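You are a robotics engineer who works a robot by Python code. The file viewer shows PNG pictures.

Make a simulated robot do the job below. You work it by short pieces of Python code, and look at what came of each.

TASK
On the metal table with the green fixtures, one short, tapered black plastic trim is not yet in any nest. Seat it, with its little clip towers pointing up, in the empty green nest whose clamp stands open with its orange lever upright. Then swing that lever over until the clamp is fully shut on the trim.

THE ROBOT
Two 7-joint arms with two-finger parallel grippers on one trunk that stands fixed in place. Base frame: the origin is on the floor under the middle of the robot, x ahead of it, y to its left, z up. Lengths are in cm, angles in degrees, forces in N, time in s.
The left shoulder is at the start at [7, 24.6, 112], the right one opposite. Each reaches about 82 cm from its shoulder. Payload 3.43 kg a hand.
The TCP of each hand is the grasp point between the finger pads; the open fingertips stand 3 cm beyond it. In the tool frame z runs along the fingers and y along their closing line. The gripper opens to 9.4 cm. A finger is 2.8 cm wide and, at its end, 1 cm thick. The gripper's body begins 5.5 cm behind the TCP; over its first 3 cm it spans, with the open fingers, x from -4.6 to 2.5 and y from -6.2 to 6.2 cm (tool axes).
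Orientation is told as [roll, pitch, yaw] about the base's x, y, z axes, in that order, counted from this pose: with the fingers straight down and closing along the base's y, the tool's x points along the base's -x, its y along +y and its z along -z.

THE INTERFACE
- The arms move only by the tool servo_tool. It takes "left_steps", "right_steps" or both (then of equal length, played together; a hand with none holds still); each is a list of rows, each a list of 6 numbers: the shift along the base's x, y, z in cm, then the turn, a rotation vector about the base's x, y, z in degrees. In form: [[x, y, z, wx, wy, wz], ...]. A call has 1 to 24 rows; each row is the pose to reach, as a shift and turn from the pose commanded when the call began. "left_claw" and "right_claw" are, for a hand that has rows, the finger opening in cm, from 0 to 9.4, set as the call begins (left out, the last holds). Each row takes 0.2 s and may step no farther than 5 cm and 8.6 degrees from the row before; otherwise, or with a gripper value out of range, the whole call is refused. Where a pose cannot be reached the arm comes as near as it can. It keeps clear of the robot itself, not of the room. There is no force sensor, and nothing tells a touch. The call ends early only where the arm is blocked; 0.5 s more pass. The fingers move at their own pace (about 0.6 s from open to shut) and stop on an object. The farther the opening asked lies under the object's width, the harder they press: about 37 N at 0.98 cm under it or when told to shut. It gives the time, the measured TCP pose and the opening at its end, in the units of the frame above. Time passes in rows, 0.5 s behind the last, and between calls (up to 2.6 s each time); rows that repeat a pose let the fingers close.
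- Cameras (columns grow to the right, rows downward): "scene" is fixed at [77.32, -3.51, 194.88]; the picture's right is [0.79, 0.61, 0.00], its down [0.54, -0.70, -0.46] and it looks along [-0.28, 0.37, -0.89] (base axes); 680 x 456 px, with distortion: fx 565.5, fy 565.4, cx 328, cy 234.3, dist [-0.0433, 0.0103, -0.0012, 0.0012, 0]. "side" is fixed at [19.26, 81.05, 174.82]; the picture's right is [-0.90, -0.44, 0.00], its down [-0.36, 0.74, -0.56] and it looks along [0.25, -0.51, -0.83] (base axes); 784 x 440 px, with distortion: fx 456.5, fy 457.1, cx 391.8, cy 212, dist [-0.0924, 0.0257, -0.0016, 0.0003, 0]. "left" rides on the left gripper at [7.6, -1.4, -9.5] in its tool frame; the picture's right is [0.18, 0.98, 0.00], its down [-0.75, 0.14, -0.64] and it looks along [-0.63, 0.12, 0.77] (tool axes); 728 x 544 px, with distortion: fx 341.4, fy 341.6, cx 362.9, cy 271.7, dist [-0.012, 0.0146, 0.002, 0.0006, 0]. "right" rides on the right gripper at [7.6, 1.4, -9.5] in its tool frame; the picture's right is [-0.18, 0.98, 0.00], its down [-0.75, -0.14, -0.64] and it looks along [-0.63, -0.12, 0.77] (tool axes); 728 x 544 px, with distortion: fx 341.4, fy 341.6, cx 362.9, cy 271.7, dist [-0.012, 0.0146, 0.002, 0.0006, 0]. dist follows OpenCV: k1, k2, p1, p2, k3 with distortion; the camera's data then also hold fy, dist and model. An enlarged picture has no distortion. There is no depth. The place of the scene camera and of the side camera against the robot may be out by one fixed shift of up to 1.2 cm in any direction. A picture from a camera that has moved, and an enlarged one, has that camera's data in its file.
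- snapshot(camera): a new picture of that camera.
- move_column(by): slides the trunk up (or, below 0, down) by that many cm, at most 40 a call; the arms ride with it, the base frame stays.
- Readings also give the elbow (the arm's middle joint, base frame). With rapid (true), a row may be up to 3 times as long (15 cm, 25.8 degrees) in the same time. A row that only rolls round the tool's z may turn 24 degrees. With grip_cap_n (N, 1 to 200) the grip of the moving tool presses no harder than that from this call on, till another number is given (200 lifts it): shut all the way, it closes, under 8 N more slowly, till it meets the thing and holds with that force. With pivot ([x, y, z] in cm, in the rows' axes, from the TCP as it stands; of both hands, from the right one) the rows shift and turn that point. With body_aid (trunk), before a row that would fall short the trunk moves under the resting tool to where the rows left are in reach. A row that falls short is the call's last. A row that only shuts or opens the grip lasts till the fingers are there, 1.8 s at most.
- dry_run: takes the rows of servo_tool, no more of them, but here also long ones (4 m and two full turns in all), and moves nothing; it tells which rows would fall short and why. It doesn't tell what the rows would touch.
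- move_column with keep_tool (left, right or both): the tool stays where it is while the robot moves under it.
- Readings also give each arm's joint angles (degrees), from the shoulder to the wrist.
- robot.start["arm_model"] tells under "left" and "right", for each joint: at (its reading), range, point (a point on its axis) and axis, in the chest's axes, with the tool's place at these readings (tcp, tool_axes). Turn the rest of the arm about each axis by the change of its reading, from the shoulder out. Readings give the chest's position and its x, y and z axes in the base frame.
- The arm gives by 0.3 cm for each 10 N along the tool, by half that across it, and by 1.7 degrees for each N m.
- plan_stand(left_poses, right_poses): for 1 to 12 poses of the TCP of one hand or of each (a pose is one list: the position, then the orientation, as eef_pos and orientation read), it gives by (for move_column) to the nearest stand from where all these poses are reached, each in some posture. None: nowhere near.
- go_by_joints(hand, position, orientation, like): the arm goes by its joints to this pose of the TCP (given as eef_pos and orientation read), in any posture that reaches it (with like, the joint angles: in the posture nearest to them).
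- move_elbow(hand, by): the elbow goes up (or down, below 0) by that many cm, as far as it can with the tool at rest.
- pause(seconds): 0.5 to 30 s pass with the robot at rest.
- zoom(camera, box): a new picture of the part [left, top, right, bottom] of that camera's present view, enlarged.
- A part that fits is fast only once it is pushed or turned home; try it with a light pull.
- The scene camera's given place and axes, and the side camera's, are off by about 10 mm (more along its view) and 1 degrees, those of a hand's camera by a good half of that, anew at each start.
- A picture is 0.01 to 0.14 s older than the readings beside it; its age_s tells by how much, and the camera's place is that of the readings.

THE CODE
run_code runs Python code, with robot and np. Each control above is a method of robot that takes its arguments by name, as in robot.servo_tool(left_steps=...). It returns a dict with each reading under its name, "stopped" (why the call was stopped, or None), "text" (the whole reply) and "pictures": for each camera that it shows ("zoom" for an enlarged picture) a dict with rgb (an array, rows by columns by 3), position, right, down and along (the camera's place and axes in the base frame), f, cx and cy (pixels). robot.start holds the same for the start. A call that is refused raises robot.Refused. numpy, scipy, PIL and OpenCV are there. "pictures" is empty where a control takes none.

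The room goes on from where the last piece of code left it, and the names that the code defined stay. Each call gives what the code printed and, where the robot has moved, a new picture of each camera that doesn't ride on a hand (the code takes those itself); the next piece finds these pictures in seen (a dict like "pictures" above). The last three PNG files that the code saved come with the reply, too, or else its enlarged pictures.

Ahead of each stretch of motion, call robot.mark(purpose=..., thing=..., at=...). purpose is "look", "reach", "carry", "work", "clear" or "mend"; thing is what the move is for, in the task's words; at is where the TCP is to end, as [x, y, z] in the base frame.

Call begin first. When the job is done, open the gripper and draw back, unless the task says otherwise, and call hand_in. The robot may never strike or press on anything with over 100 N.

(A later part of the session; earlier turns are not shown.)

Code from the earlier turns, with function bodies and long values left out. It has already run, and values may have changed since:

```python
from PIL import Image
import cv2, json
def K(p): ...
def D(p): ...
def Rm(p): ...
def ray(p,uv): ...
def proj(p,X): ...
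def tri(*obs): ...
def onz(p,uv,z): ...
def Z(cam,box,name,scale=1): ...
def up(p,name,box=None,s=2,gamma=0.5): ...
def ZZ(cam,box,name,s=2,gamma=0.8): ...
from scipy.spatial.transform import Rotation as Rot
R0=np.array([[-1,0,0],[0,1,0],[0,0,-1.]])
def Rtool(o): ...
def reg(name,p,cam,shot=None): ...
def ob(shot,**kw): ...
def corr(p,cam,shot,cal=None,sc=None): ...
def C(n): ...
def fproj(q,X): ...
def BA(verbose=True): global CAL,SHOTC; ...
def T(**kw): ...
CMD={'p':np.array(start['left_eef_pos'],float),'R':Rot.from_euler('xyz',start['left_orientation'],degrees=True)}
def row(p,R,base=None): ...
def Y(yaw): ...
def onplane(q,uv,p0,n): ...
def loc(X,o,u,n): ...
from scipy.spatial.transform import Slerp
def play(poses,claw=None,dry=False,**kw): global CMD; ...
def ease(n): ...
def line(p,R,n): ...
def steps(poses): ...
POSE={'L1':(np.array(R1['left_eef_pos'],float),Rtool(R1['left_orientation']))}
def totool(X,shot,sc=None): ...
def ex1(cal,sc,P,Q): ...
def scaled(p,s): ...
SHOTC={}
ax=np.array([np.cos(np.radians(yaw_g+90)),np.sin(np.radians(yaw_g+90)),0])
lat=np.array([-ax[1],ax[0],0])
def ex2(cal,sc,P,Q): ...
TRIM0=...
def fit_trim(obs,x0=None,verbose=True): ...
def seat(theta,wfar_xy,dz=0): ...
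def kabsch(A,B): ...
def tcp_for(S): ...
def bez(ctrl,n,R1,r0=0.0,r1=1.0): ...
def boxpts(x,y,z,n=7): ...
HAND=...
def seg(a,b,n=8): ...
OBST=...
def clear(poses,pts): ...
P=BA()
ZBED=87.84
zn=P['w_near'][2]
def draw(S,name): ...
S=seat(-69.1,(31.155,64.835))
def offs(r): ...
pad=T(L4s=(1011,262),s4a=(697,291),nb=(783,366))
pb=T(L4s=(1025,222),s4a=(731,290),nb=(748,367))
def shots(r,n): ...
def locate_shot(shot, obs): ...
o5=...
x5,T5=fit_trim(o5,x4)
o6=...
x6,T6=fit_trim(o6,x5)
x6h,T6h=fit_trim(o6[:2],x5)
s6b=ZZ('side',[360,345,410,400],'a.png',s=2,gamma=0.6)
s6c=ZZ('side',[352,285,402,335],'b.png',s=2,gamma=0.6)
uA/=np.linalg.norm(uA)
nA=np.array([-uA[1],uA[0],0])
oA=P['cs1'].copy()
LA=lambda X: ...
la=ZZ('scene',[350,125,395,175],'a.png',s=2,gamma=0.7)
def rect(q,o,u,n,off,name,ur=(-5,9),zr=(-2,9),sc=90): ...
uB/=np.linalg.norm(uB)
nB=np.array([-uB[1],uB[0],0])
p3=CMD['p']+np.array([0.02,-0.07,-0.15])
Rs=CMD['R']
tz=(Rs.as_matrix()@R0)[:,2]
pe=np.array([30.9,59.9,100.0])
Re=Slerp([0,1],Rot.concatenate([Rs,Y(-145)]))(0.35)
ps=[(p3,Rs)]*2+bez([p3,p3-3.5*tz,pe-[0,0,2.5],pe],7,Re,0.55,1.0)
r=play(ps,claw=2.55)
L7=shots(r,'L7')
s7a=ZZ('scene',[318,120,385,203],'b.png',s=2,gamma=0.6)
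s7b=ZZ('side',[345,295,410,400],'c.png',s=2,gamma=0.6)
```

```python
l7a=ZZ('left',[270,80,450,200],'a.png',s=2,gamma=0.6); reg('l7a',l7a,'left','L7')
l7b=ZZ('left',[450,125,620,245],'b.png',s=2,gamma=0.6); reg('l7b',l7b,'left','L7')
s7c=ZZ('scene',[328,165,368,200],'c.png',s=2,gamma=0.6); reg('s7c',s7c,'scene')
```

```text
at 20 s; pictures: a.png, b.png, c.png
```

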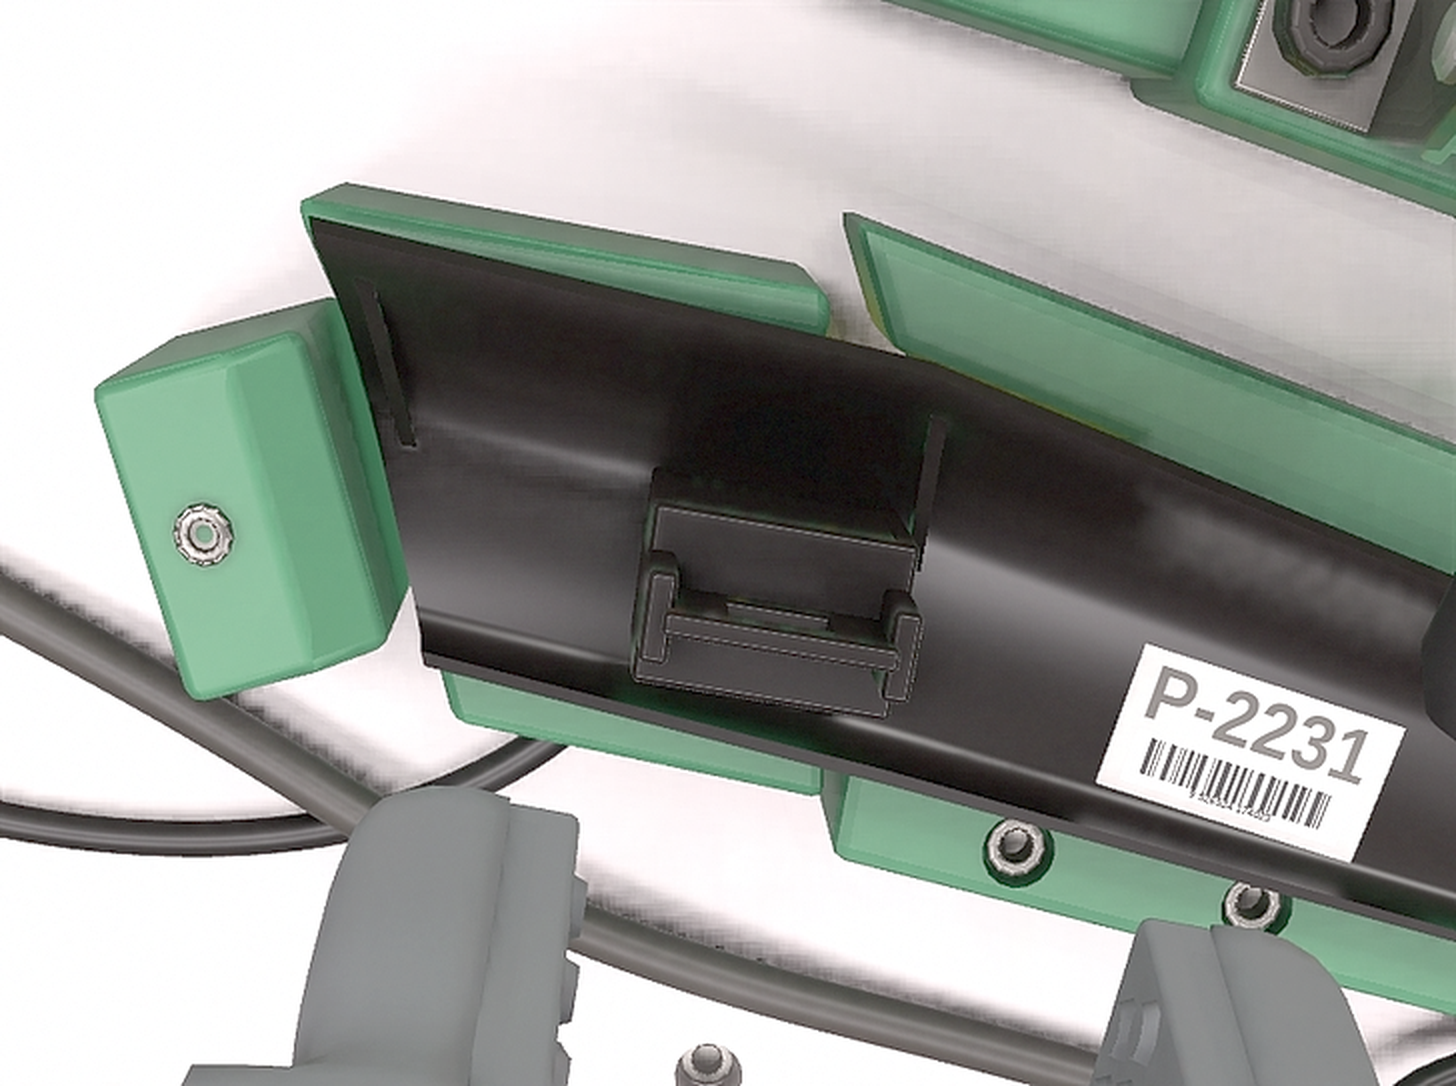

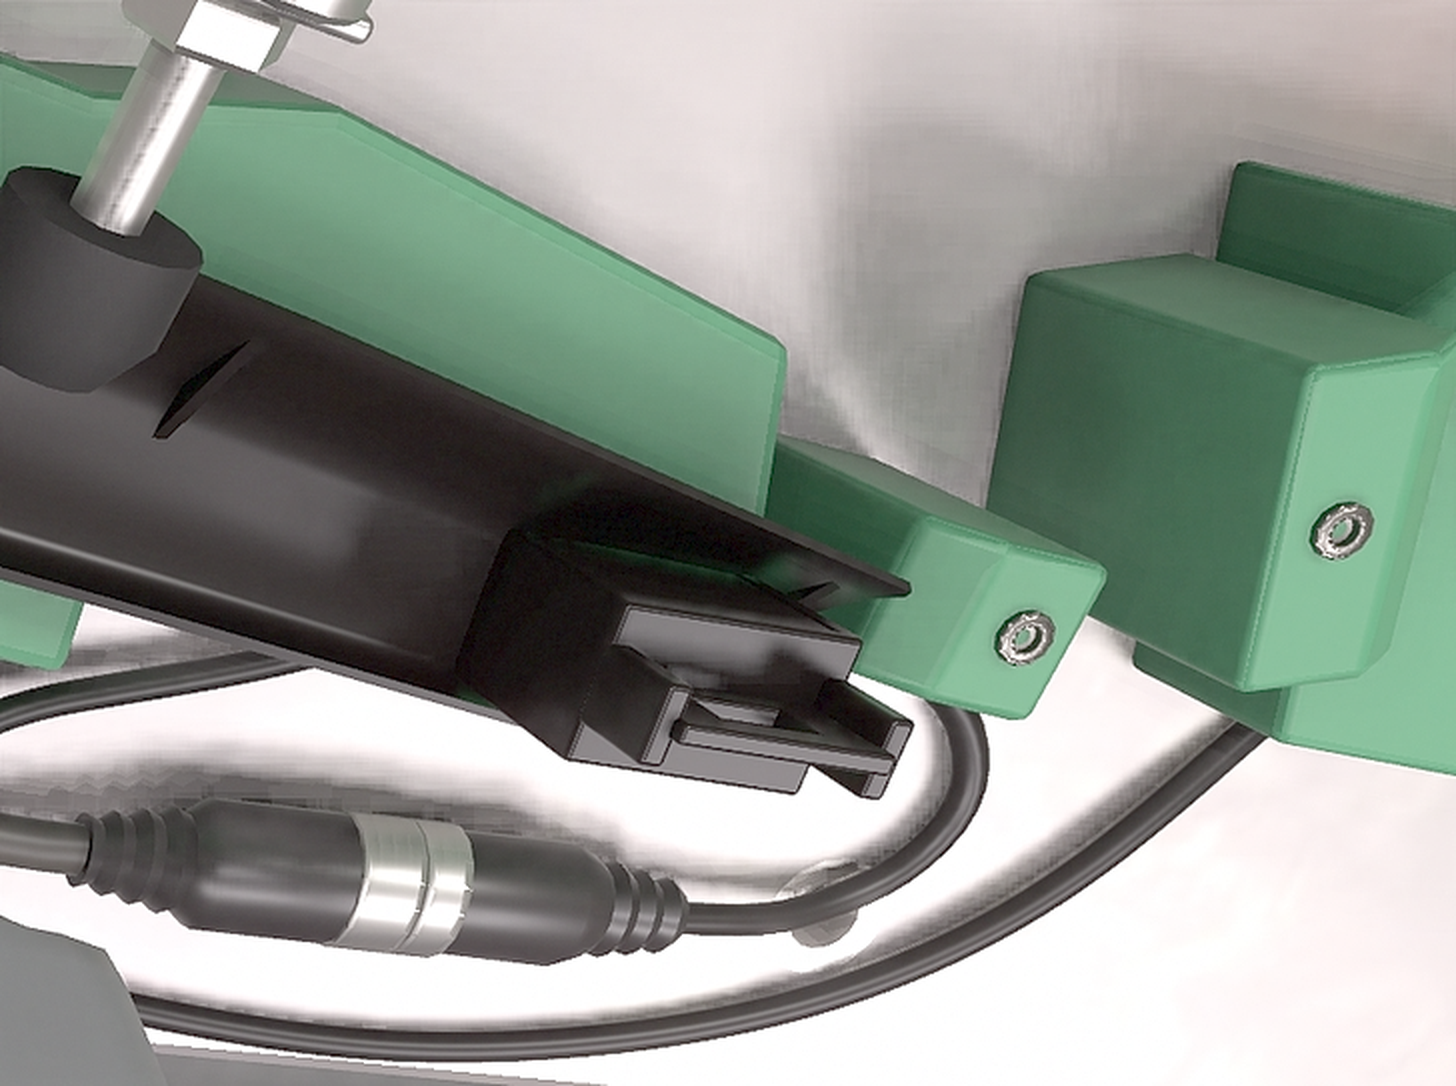

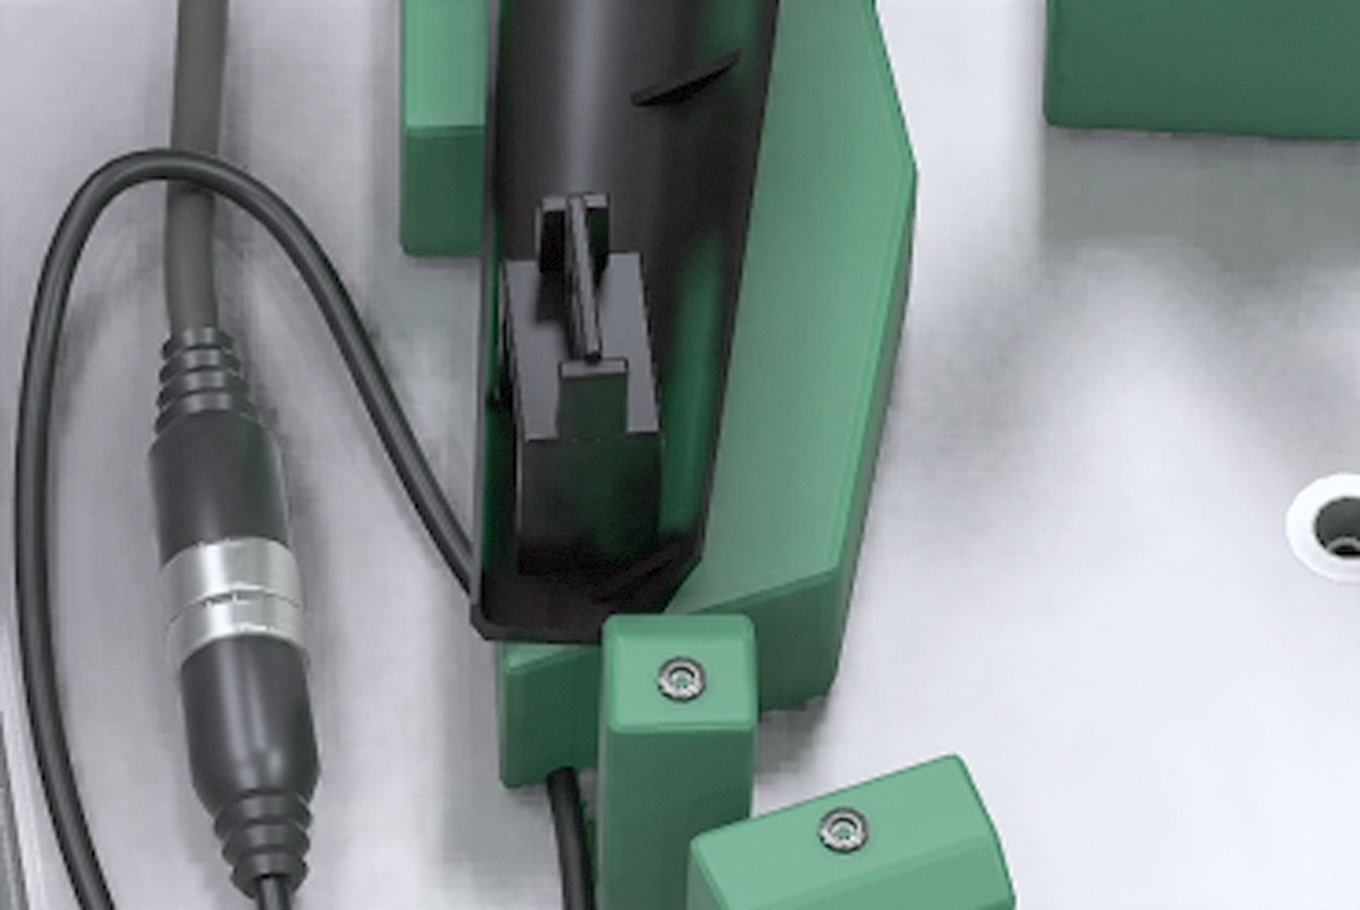

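```python
locate_shot('L7',[('l7a',dict(stop_big=(203,535),lipW=(304,204),lipN=(826,292),tip=(864,222),s3=(1017,849),blkW=(459,722),blkL=(820,795))),('l7b',dict(stopB_big=(1342,531),narrowR=(784,346),stop_small=(1026,638)))])
o7=[('l7a',dict(w_far=(311,217),bend=(922,362),lab1=(1146,644),lab2=(1405,728),lab3=(1351,862),lab4=(1096,782),dw1=(657,506),dw2=(914,548),tw1=(663,573),tw2=(909,616),w_near=(424,657))),
('l7b',dict(n_far=(910,586),dn1=(626,605),dn2=(859,640))),
('s7a',dict(lab1=(635,375),lab2=(633,463),lab3=(578,463),lab4=(580,373),w_far=(697,87),w_near=(569,161))),
('s7c',dict(dn1=(638,254),dn2=(661,431))),
('s7b',dict(lab1=(789,458),lab2=(777,363),lab4=(839,451),w_far=(778,749)))]
x7,T7=fit_trim(o7,x6)
axN=Y(-69.1).apply(ax); latN=Y(-69.1).apply(lat)
for k in ['w_far','bend','n_far','n_near','w_near','lab1','tc','dn1']: d=T7[k]-S[k]; print(k,T7[k],'along,lat,z',np.array([d@axN,d@latN,d[2]]))
draw(T7,'a.png')
```

```text
before [ 0.12 -0.2   0.13 -0.22  0.13 -0.16  0.17 -0.18  0.15 -0.2   0.12 -0.25
  0.11 -0.21  0.34 -0.28  0.26 -0.23  0.28 -0.24]
shot [ 0.06  0.06  0.02  0.02 -0.37  0.17] after [-0.   -0.01  0.01 -0.   -0.01  0.06  0.02  0.05 -0.01 -0.   -0.01 -0.05
 -0.04 -0.01  0.02 -0.03  0.    0.02  0.   -0.01]
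fit [-35.3   41.62   2.19   1.48  -0.05 -71.59] rms 0.04865704933899559
   tw2 (909, 616) [-0.03 -0.1 ]
   w_far (697, 87) [ 0.01 -0.13]
   w_near (569, 161) [ 0.01 -0.19]
w_far [31.34 64.94 89.5 ] along,lat,z [0.05 0.21 0.19]
bend [34.1  61.6  89.34] along,lat,z [0.04 0.02 0.17]
n_far [40.16 51.38 89.32] along,lat,z [-0.08 -0.48  0.06]
n_near [38.6  50.3  88.55] along,lat,z [-0.17 -0.45  0.02]
w_near [29.93 62.33 88.66] along,lat,z [-0.07  0.19  0.12]
lab1 [34.28 58.8  88.15] along,lat,z [-0.05 -0.04  0.12]
tc [32.4  61.35 91.78] along,lat,z [-0.01  0.01  0.14]
dn1 [38.23 53.05 90.17] along,lat,z [-0.09 -0.39  0.07]
at 20 s; pictures: a.png
```

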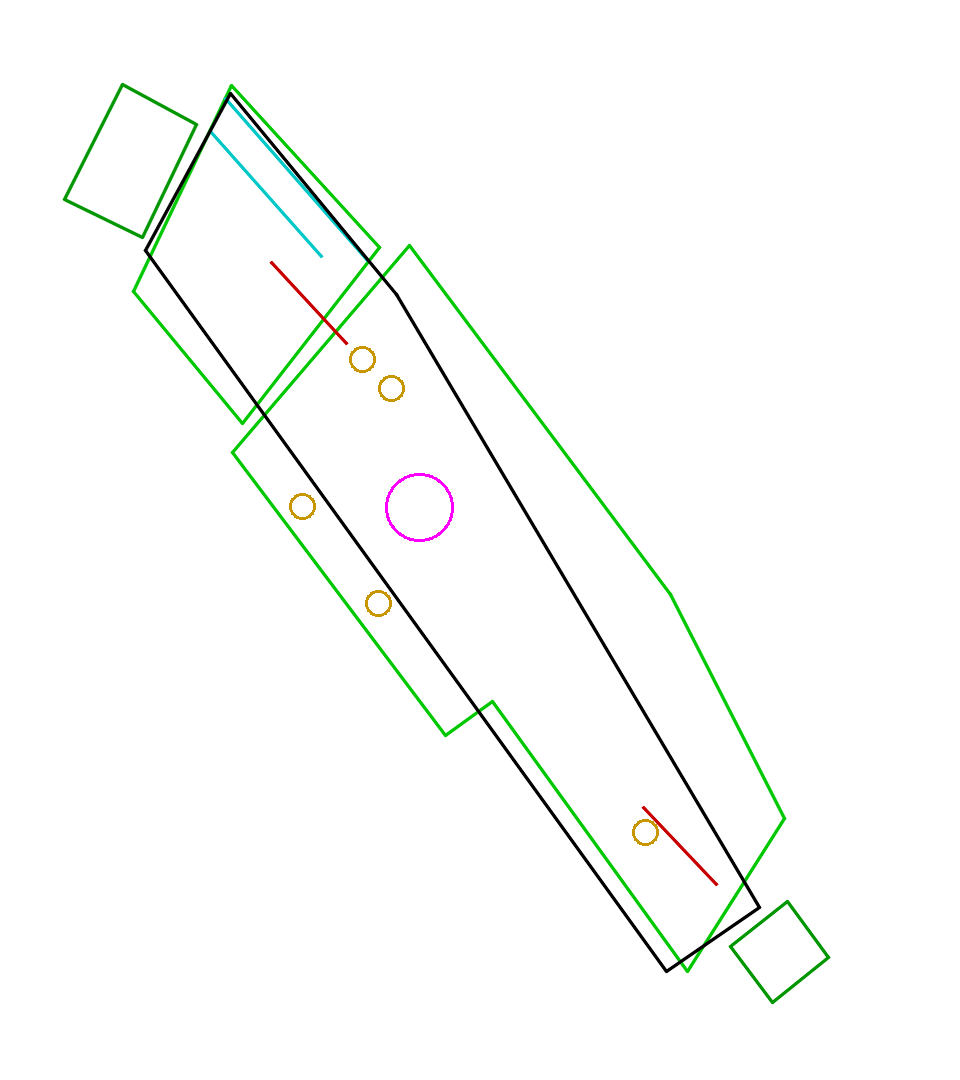

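```python
TRIM0['np']=onz(C('l1b'),(400,625),zn)
def apply_fit(x,X): c0=TRIM0['tc']; return Rot.from_rotvec(np.radians(x[3:])).apply(X-c0)+c0+x[:3]
S=seat(-69.1,(31.155,64.835))
np7=apply_fit(x7,TRIM0['np']); print('push point now',np7,'wanted',S['np'],(S['np']-np7)@latN,(np7-T7['tc'])@axN)
Rn=Y(-142.0); xn=(Rn.as_matrix()@R0)[:,0]; print(xn)
pre=np7-(1.42+0.45)*xn; pre[2]=ZBED+0.27+3.0-0.1
print(pre)
ps=bez([CMD['p'],CMD['p']+[2.5,-4,0],pre+[-0.5,-0.4,6.5],pre],10,Rn,0,0.8)
OB2=OBST.copy()
OBST=np.vstack([seg(pad[0],pad[0]+3.7*uA+[0,0,0.7]),seg(oA+1.15*nA+[0,0,1.4],oA+1.15*nA-1.06*uA+[0,0,6.4]),seg(oA+1.15*nA+0.7*uA+[0,0,1.6],P['lever']),seg(T7['tc'],T7['tc']-[0,0,2]),seg(T7['tn1'],T7['tn2']),seg(T7['dn1'],T7['dn2'])])
HAND=np.vstack([boxpts((-4.6,2.5),(-6.2,6.2),(-12,-5.5)),boxpts((5.5,11),(-3.8,1),(-13,-7.8),4),boxpts((-1.4,1.4),(-1.6,1.6),(-5.5,0.3),5),boxpts((-1.4,1.4),(-1.05,1.05),(0.3,3),4)])
for (p,R),a in zip(ps,clear(ps,HAND)): print(p,a)
print(steps(ps),play(ps,dry=True))
```

```text
push point now [35.77 54.28 88.59] wanted [36.03 54.35 88.53] 0.24262544818679666 7.373170568738083
[0.79 0.62 0.  ]
[34.29 53.12 91.01]
[ 31.07  59.62 100.  ] (3.8, 96.8)
[31.56 58.79 99.93] (3.3, 96.7)
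[32.23 57.48 99.65] (2.8, 96.5)
[32.93 55.91 98.88] (2.5, 95.8)
[33.49 54.49 97.47] (2.7, 94.4)
[33.84 53.59 95.62] (2.7, 92.6)
[34.06 53.19 93.79] (2.2, 90.8)
[34.19 53.09 92.3 ] (1.8, 89.3)
[34.27 53.11 91.34] (1.7, 88.3)
[34.29 53.12 91.01] (1.8, 88.0)
(np.float64(2.0857721374579468), np.float64(2.1066084204263515)) every row is in reach
at 20 s; pictures: scene, side
```

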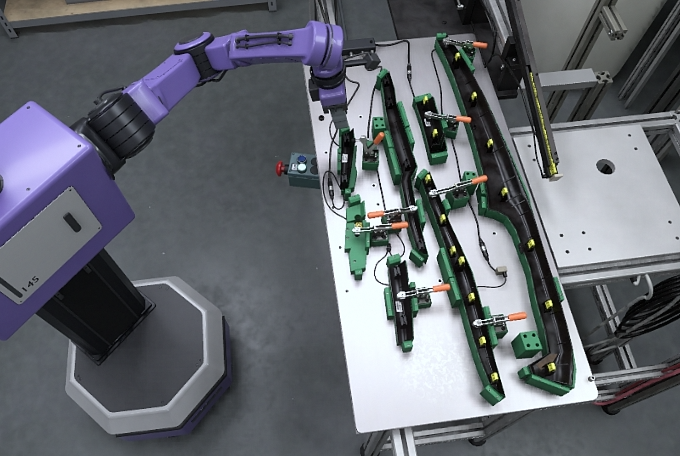

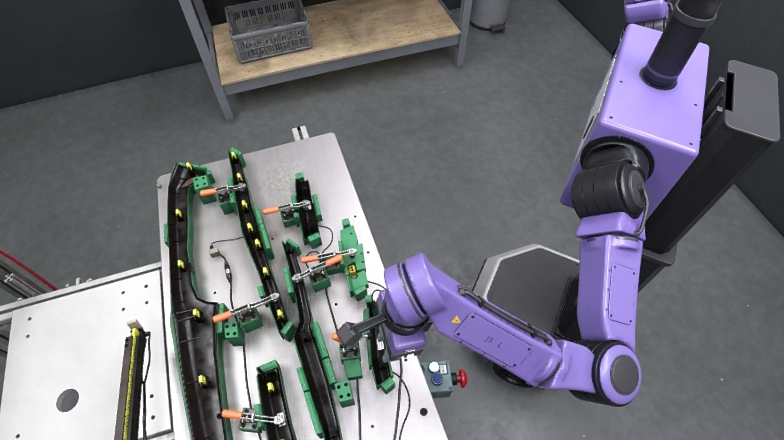

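```python
TRIM0['np']=onz(C('l1b'),(400,625),zn)*0.55+onz(C('l1b'),(765,736),zn)*0.45
S=seat(-69.1,(31.155,64.835))
np7=apply_fit(x7,TRIM0['np']); print('push point now',np7,'wanted',S['np'],(S['np']-np7)@latN,(np7-T7['tc'])@axN)
pre=np7-(1.42+0.45)*xn; pre[2]=ZBED+0.27+3.0-0.1
ps=bez([CMD['p'],CMD['p']+[2.5,-4,0],pre+[-0.5,-0.4,6.5],pre],10,Rn,0,0.8)
print(min(a[0] for a in clear(ps,HAND)))
robot.mark(purpose='mend',thing='short tapered black plastic trim',at=[float(v) for v in pre+0.75*xn])
r=play(ps,claw=0)
R8=r; L8=shots(r,'L8')
up(L8,'a.png',s=2,gamma=0.7)
l8a=ZZ('left',[290,110,510,275],'b.png',s=2,gamma=0.6); reg('l8a',l8a,'left','L8')
s8a=ZZ('scene',[322,160,370,200],'c.png',s=2,gamma=0.6); reg('s8a',s8a,'scene')
```

```text
push point now [36.49 53.28 88.58] wanted [36.8  53.39 88.53] 0.29570060058460823 8.588930156472717
1.5
time: 22.0
left_eef_pos: [35.06, 52.04, 91.1]
left_orientation: [-0.2, 0.0, -141.8]
left_finger_gap: 0.0
left_joint angles: [134.1, 112.6, 52.8, 113.8, -58.8, -125.1, -92.4]
left_elbow: [1.81, 52.35, 104.91]
right_eef_pos: [52.92, -36.26, 119.6]
right_orientation: [0.2, 0.1, 0.1]
right_finger_gap: 9.39
right_joint angles: [152.6, 37.9, 32.4, 71.6, 93.4, 120.3, 151.0]
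right_elbow: [20.19, -41.18, 132.48]
left joints allow a turn about the tool's z of: [100.0, -270.0]
trunk travel left (down, up): [-70.0, 14.0]
chest position: [0.07, -0.11, 112.35]
chest axes: [[1.0, 0.0, -0.0001], [0.0, 1.0, -0.0001], [0.0001, 0.0001, 1.0]]
cmd [35.02 52.13 91.01] [   0.    0. -142.]
at 22 s; pictures: scene, side, a.png, b.png, c.png
```

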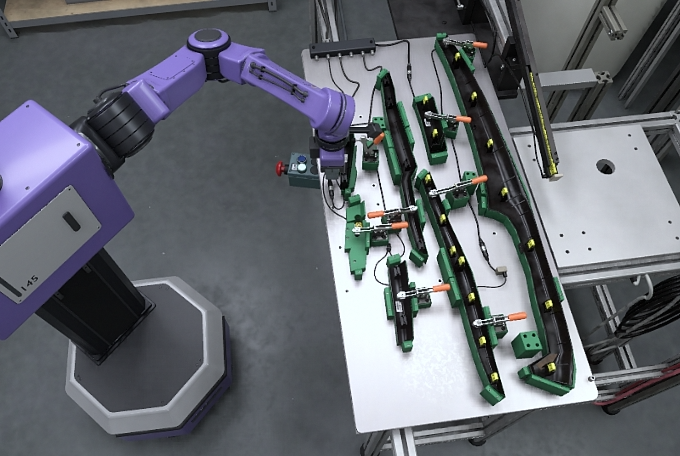

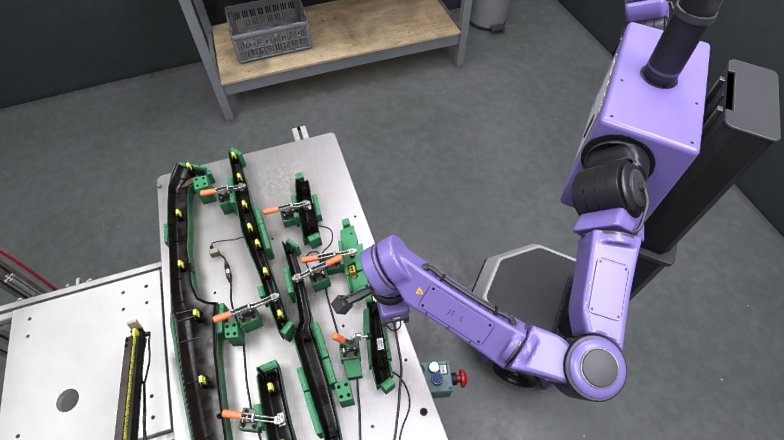

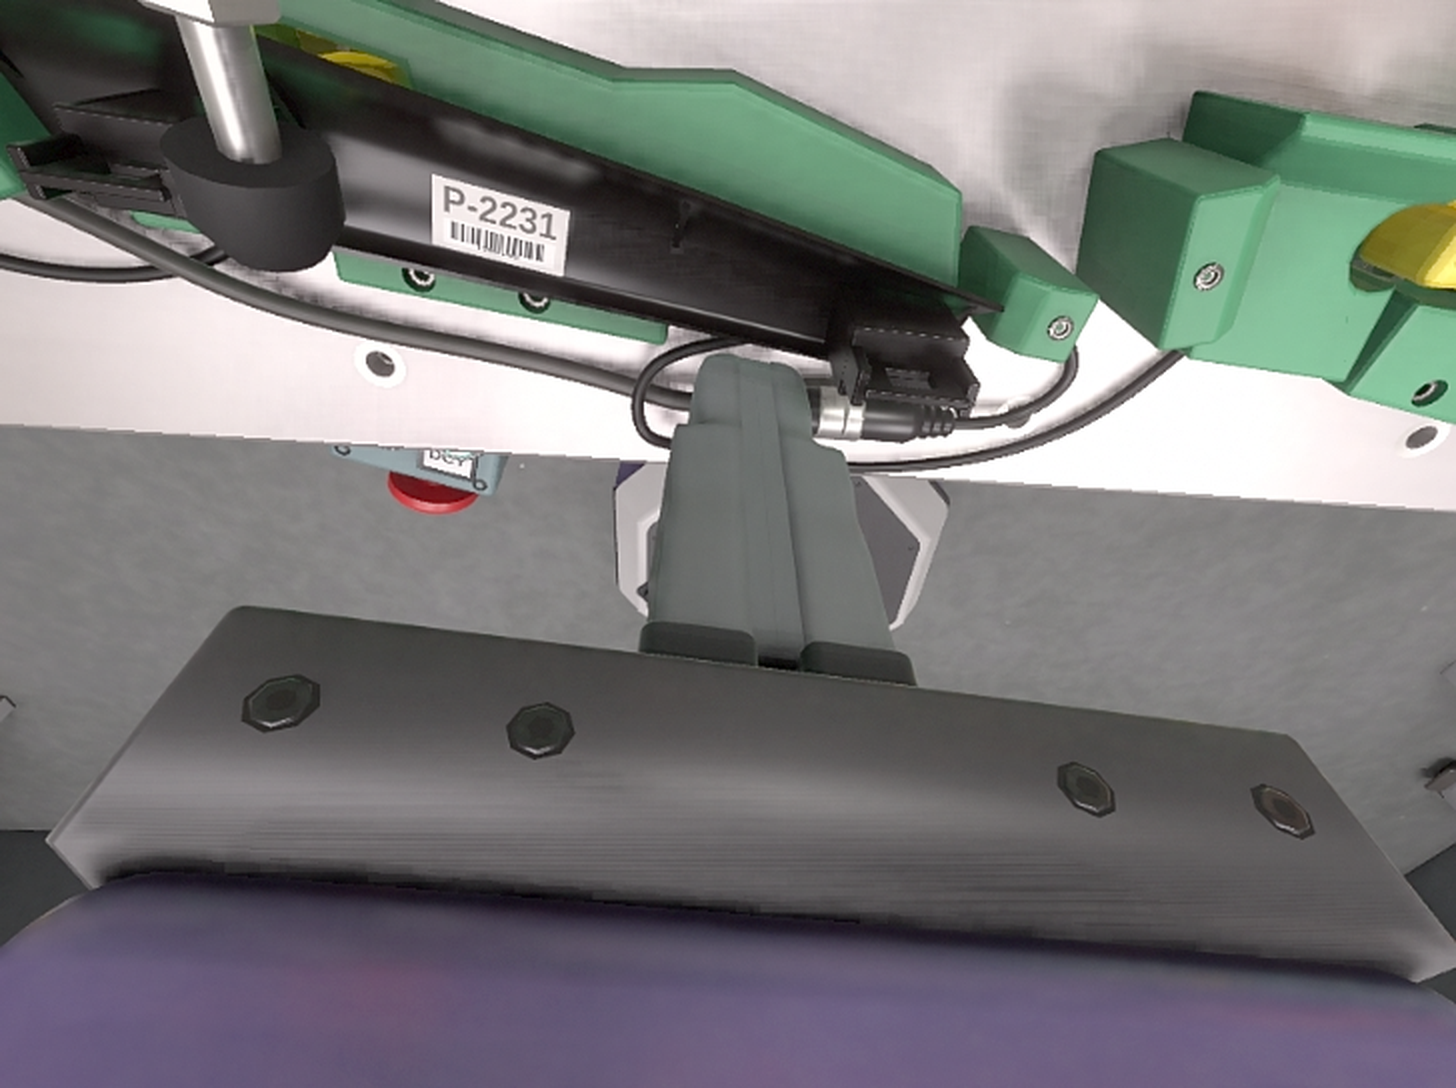

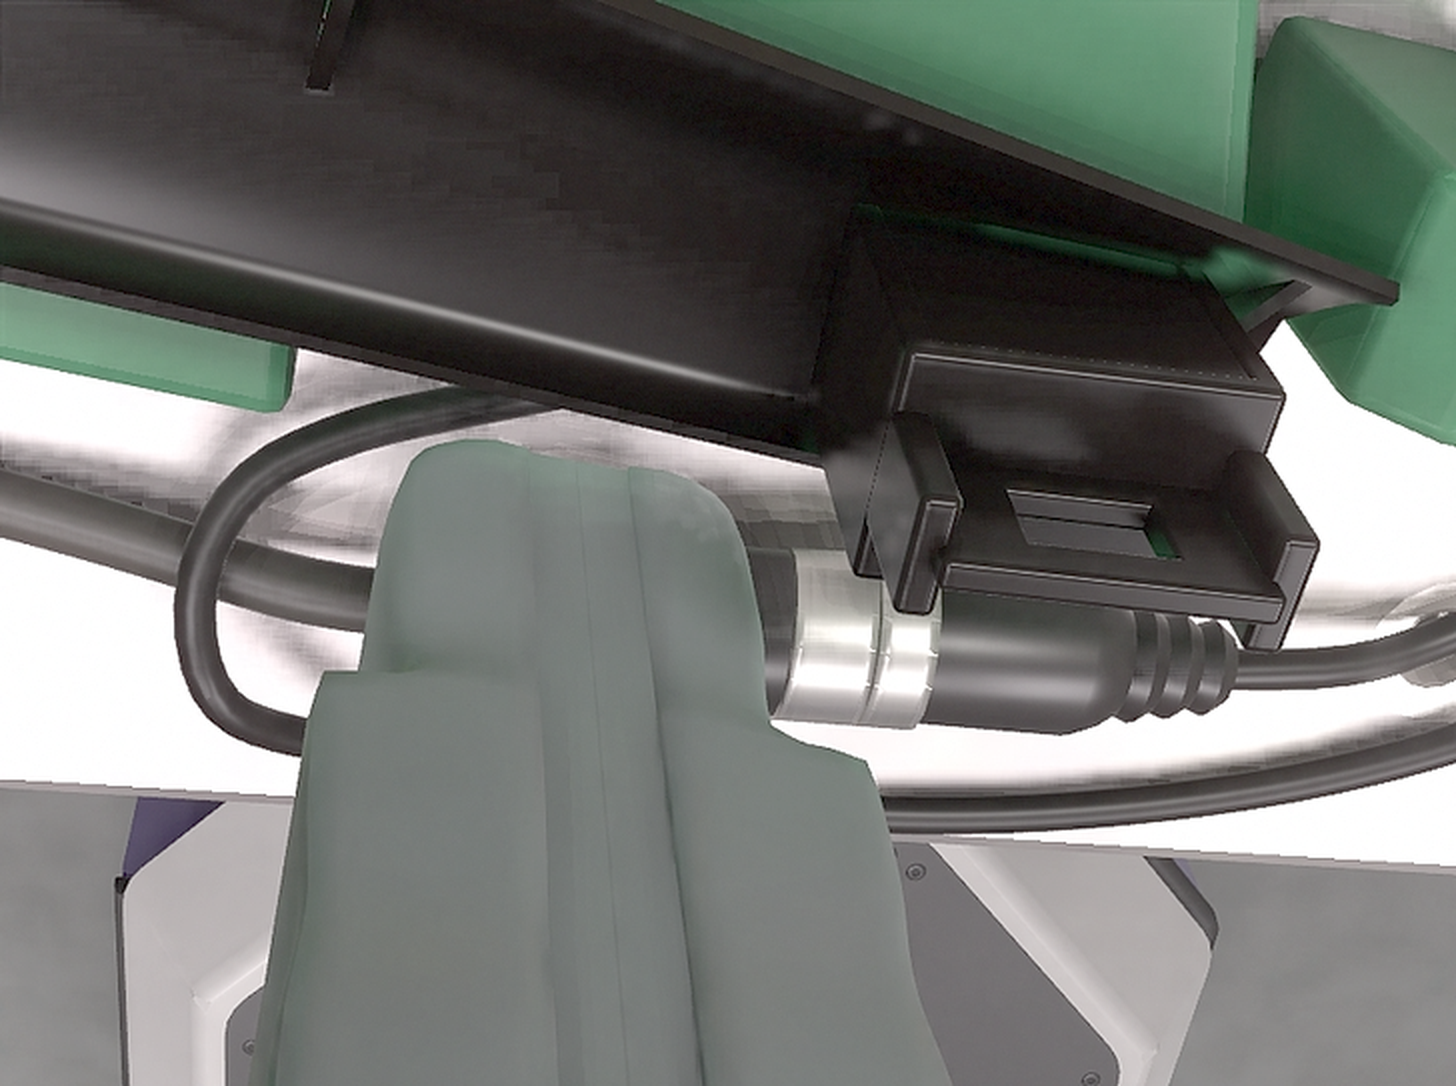

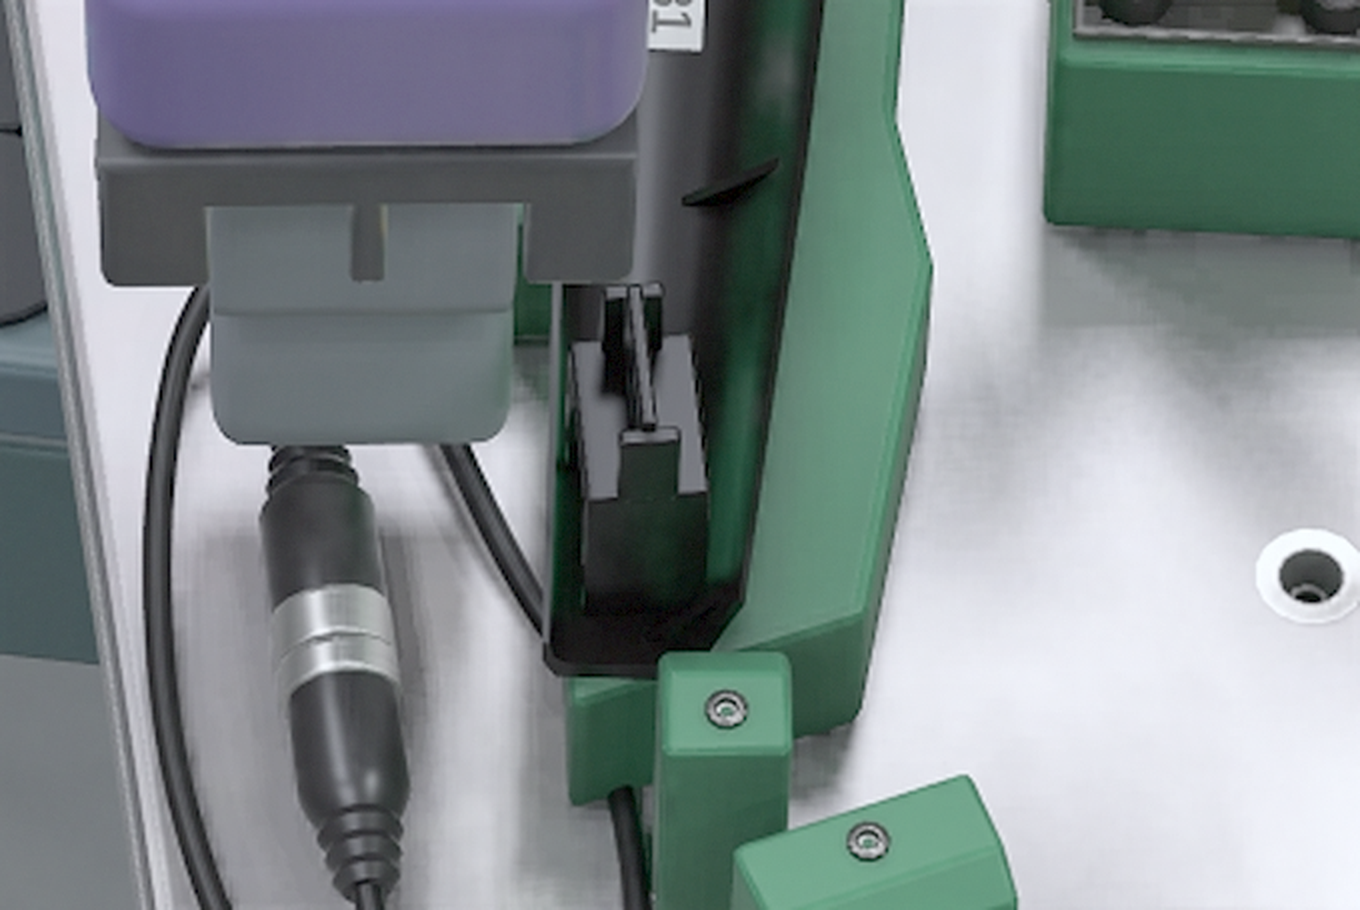

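```python
locate_shot('L8',[('L8s',dict(stop_small=(1060,327),stopB_big=(1209,275),narrowR=(960,190),hole3=(380,363),hole4=(1421,437)))])
s=SHOTC['L8']; p8,Rt8=POSE['L8']; cp=np.array(L8['position']); dR=Rot.from_rotvec(np.radians(s[3:]))
tip=dR.apply(p8+Rt8@np.array([1.4,0,3.0])-cp)+cp+s[:3]
print('tip edge',tip,'above bed',tip[2]-ZBED,'gap',(np7-tip)@xn,'to go',(S['np']-tip)@xn)
if 0.1<tip[2]-ZBED<0.45:
    go=float(np.clip((S['np']-tip)@xn+0.04,0.6,0.85)); print('go',go)
    r=play(line(CMD['p']+go*xn,Rn,4))
    R9=r; L9=shots(r,'L9')
    up(L9,'a.png',s=2,gamma=0.7)
    s9a=ZZ('scene',[322,160,370,200],'b.png',s=2,gamma=0.6); reg('s9a',s9a,'scene')
    s9b=ZZ('side',[355,330,410,400],'c.png',s=2,gamma=0.6); reg('s9b',s9b,'side')
```

```text
before [ 0.05  0.11  0.02  0.12  0.06  0.18  0.17  0.14 -0.04  0.01]
shot [-0.01 -0.18 -0.04  0.15  0.06  0.16] after [ 0.01  0.01  0.    0.    0.    0.04 -0.   -0.01 -0.   -0.03]
tip edge [36.14 52.75 88.05] above bed 0.21310854815594382 gap 0.6009417814700034 to go 0.9120806628312552
go 0.85
time: 23.1
left_eef_pos: [35.33, 52.44, 91.06]
left_orientation: [-0.1, -0.3, -141.8]
left_finger_gap: 0.0
left_joint angles: [134.7, 111.2, 51.7, 111.7, -58.8, -124.0, -93.8]
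left_elbow: [2.32, 52.65, 105.38]
right_eef_pos: [52.72, -36.47, 119.75]
right_orientation: [0.3, 0.0, 0.1]
right_finger_gap: 9.39
right_joint angles: [152.6, 37.9, 32.4, 71.6, 93.4, 120.3, 151.0]
right_elbow: [20.16, -41.31, 132.16]
left joints allow a turn about the tool's z of: [100.0, -270.0]
trunk travel left (down, up): [-70.0, 14.0]
chest position: [-0.2, -0.09, 112.34]
chest axes: [[1.0, 0.0004, 0.0014], [-0.0004, 1.0, 0.001], [-0.0014, -0.001, 1.0]]
cmd [35.69 52.65 91.01] [   0.    0. -142.]
at 23 s; pictures: scene, side, a.png, b.png, c.png
```

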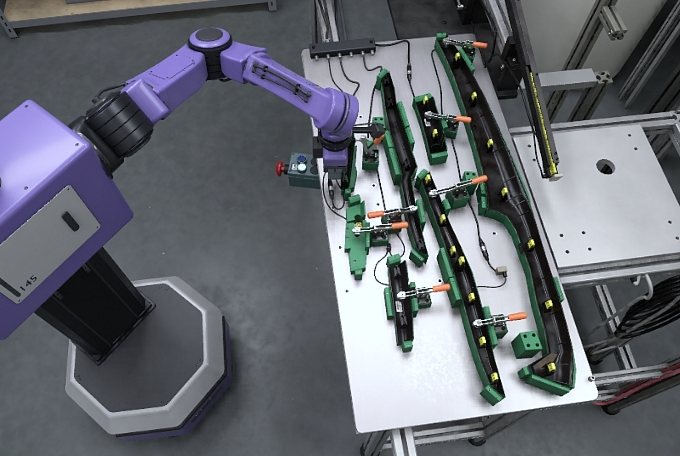

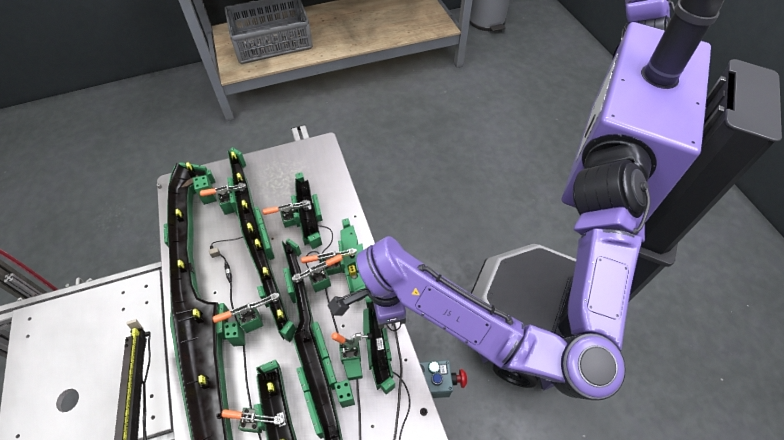

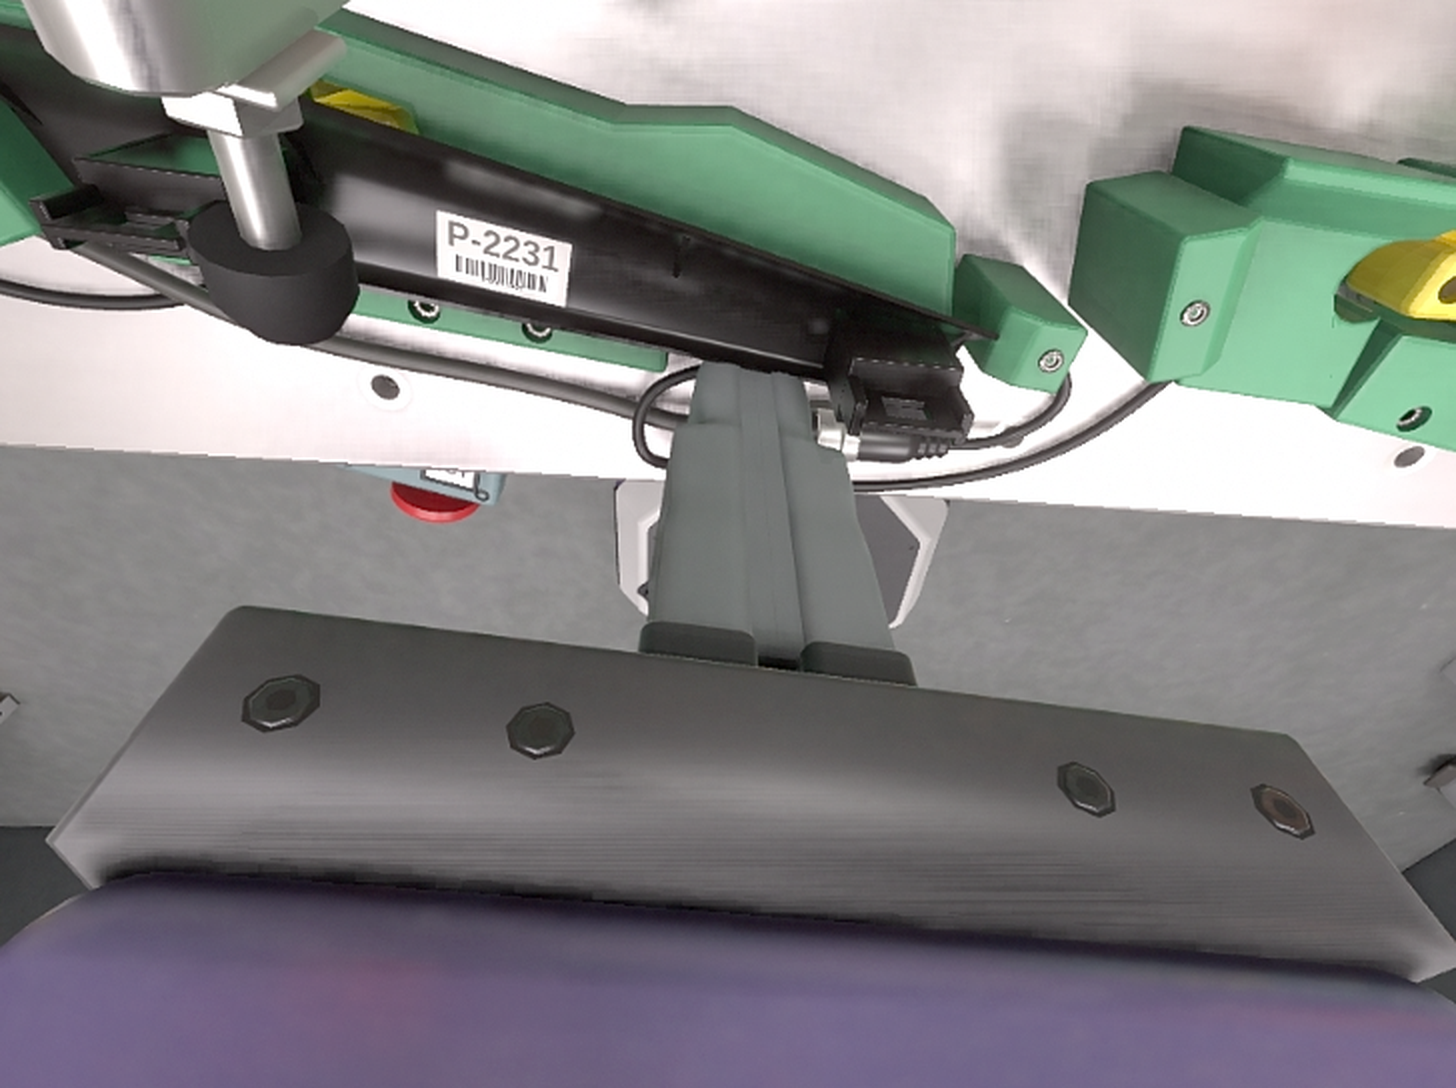

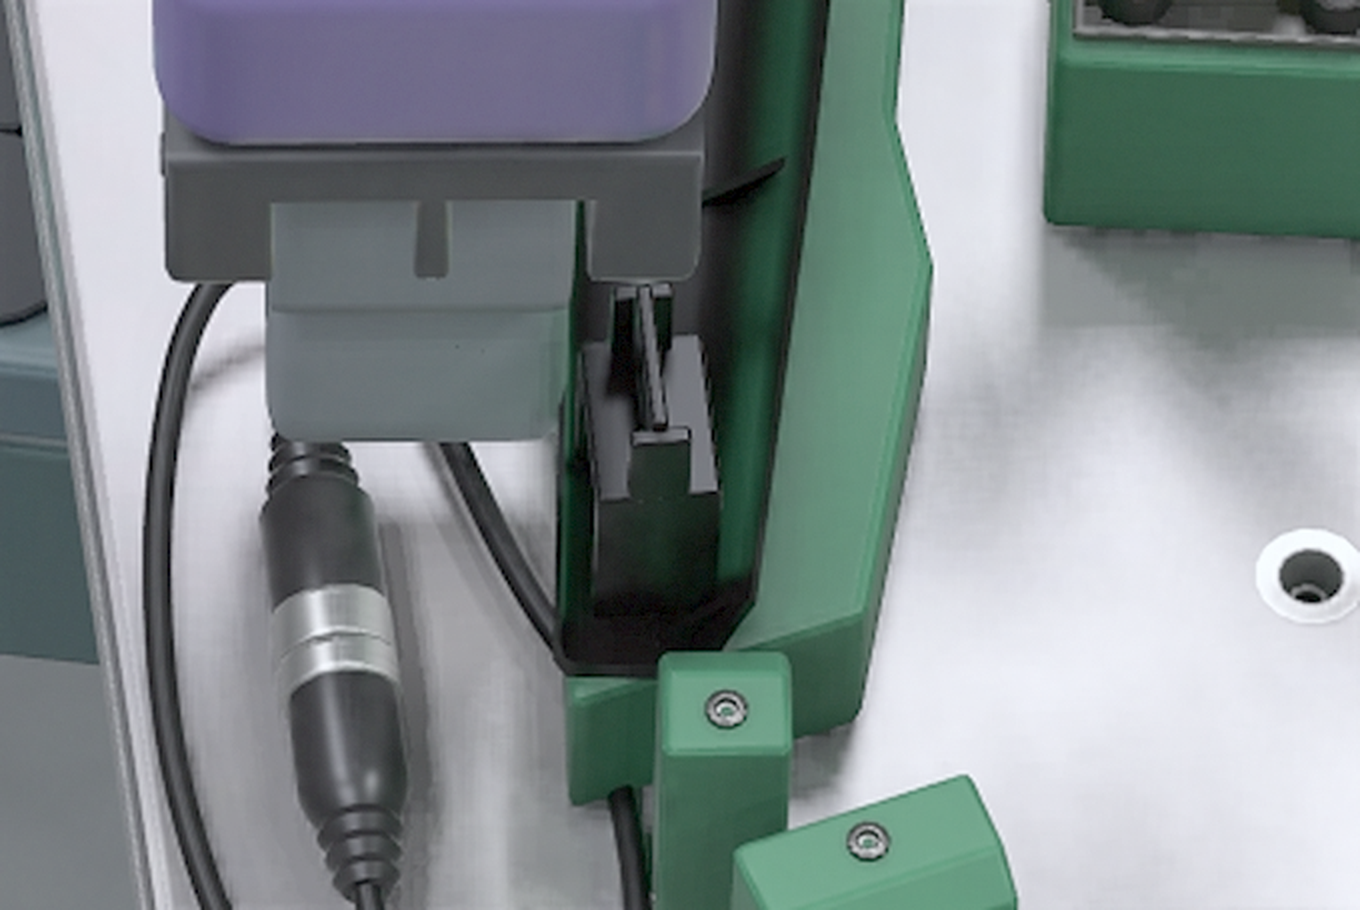

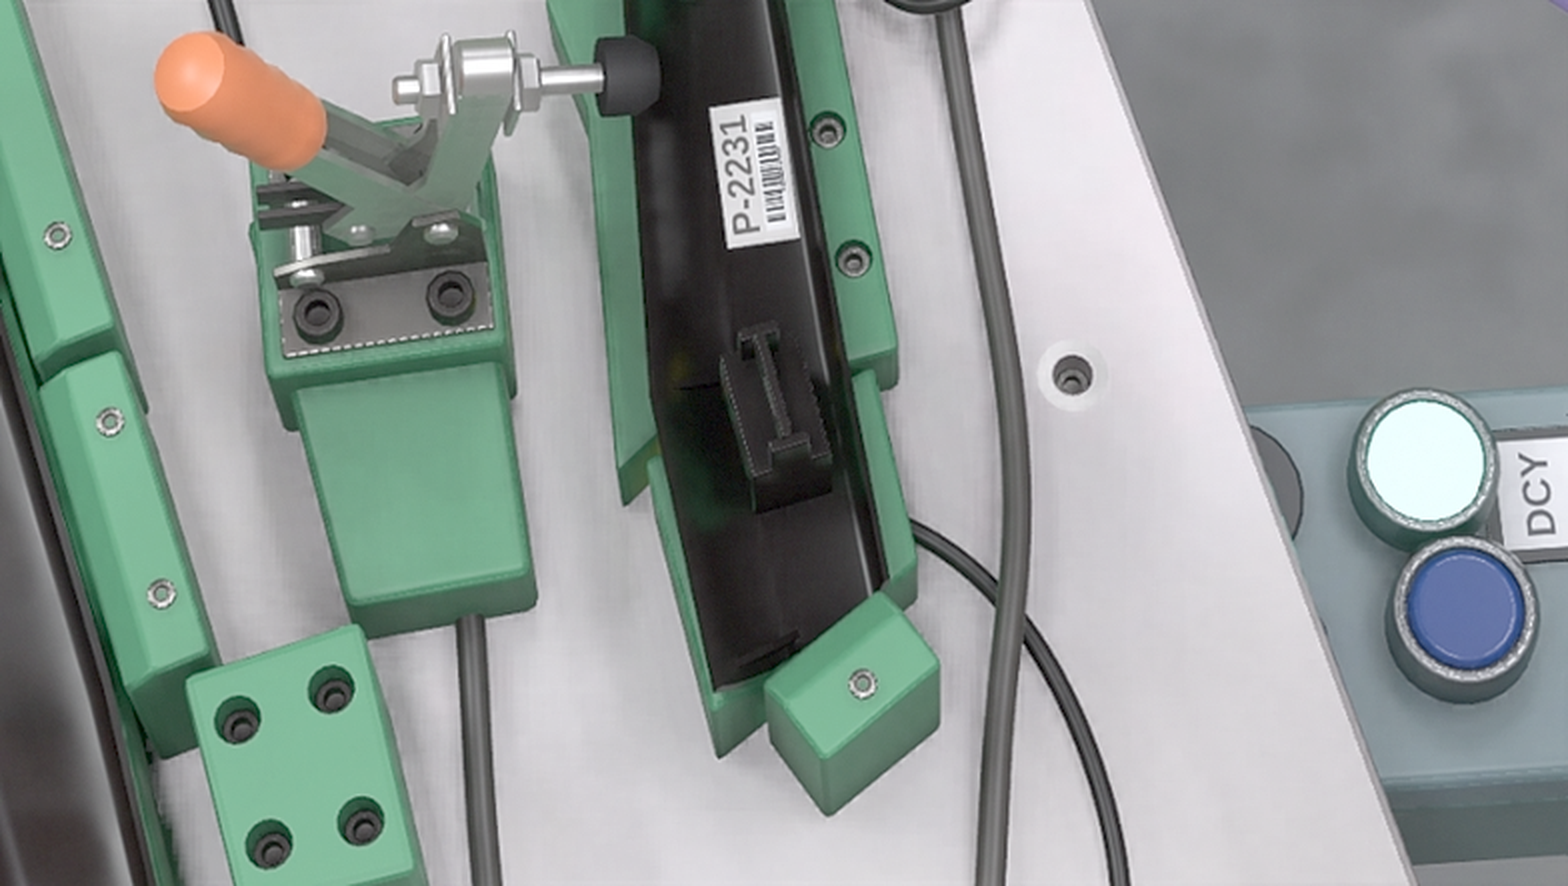

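```python
base=pre.copy()
ps=[(base+0.35*xn,Rn),(base+0.25*xn+[0,0,0.2],Rn),(base+0.3*xn+[0,0,0.35],Rn),(base+0.5*xn+[0,0,0.35],Rn),(base+0.7*xn+[0,0,0.35],Rn),(base+0.8*xn+[0,0,0.35],Rn)]
r=play(ps)
R10=r; L10=shots(r,'L10')
up(L10,'a.png',s=2,gamma=0.7)
s10a=ZZ('scene',[322,160,370,200],'b.png',s=2,gamma=0.6); reg('s10a',s10a,'scene')
s10b=ZZ('side',[355,330,410,400],'c.png',s=2,gamma=0.6); reg('s10b',s10b,'side')
```

```text
time: 24.6
left_eef_pos: [35.39, 52.67, 91.25]
left_orientation: [-0.2, 0.0, -141.9]
left_finger_gap: 0.0
left_joint angles: [134.5, 111.2, 52.3, 111.9, -58.8, -124.2, -93.6]
left_elbow: [2.32, 52.65, 105.38]
right_eef_pos: [52.89, -36.32, 119.57]
right_orientation: [0.2, 0.1, 0.1]
right_finger_gap: 9.39
right_joint angles: [152.6, 37.9, 32.4, 71.6, 93.4, 120.3, 151.0]
right_elbow: [20.16, -40.95, 132.26]
left joints allow a turn about the tool's z of: [100.0, -270.0]
trunk travel left (down, up): [-70.0, 14.0]
chest position: [0.04, 0.02, 112.29]
chest axes: [[1.0, 0.0, -0.0001], [0.0, 1.0, -0.0001], [0.0001, 0.0001, 1.0]]
cmd [35.65 52.62 91.36] [   0.    0. -142.]
at 25 s; pictures: scene, side, a.png, b.png, c.png
```

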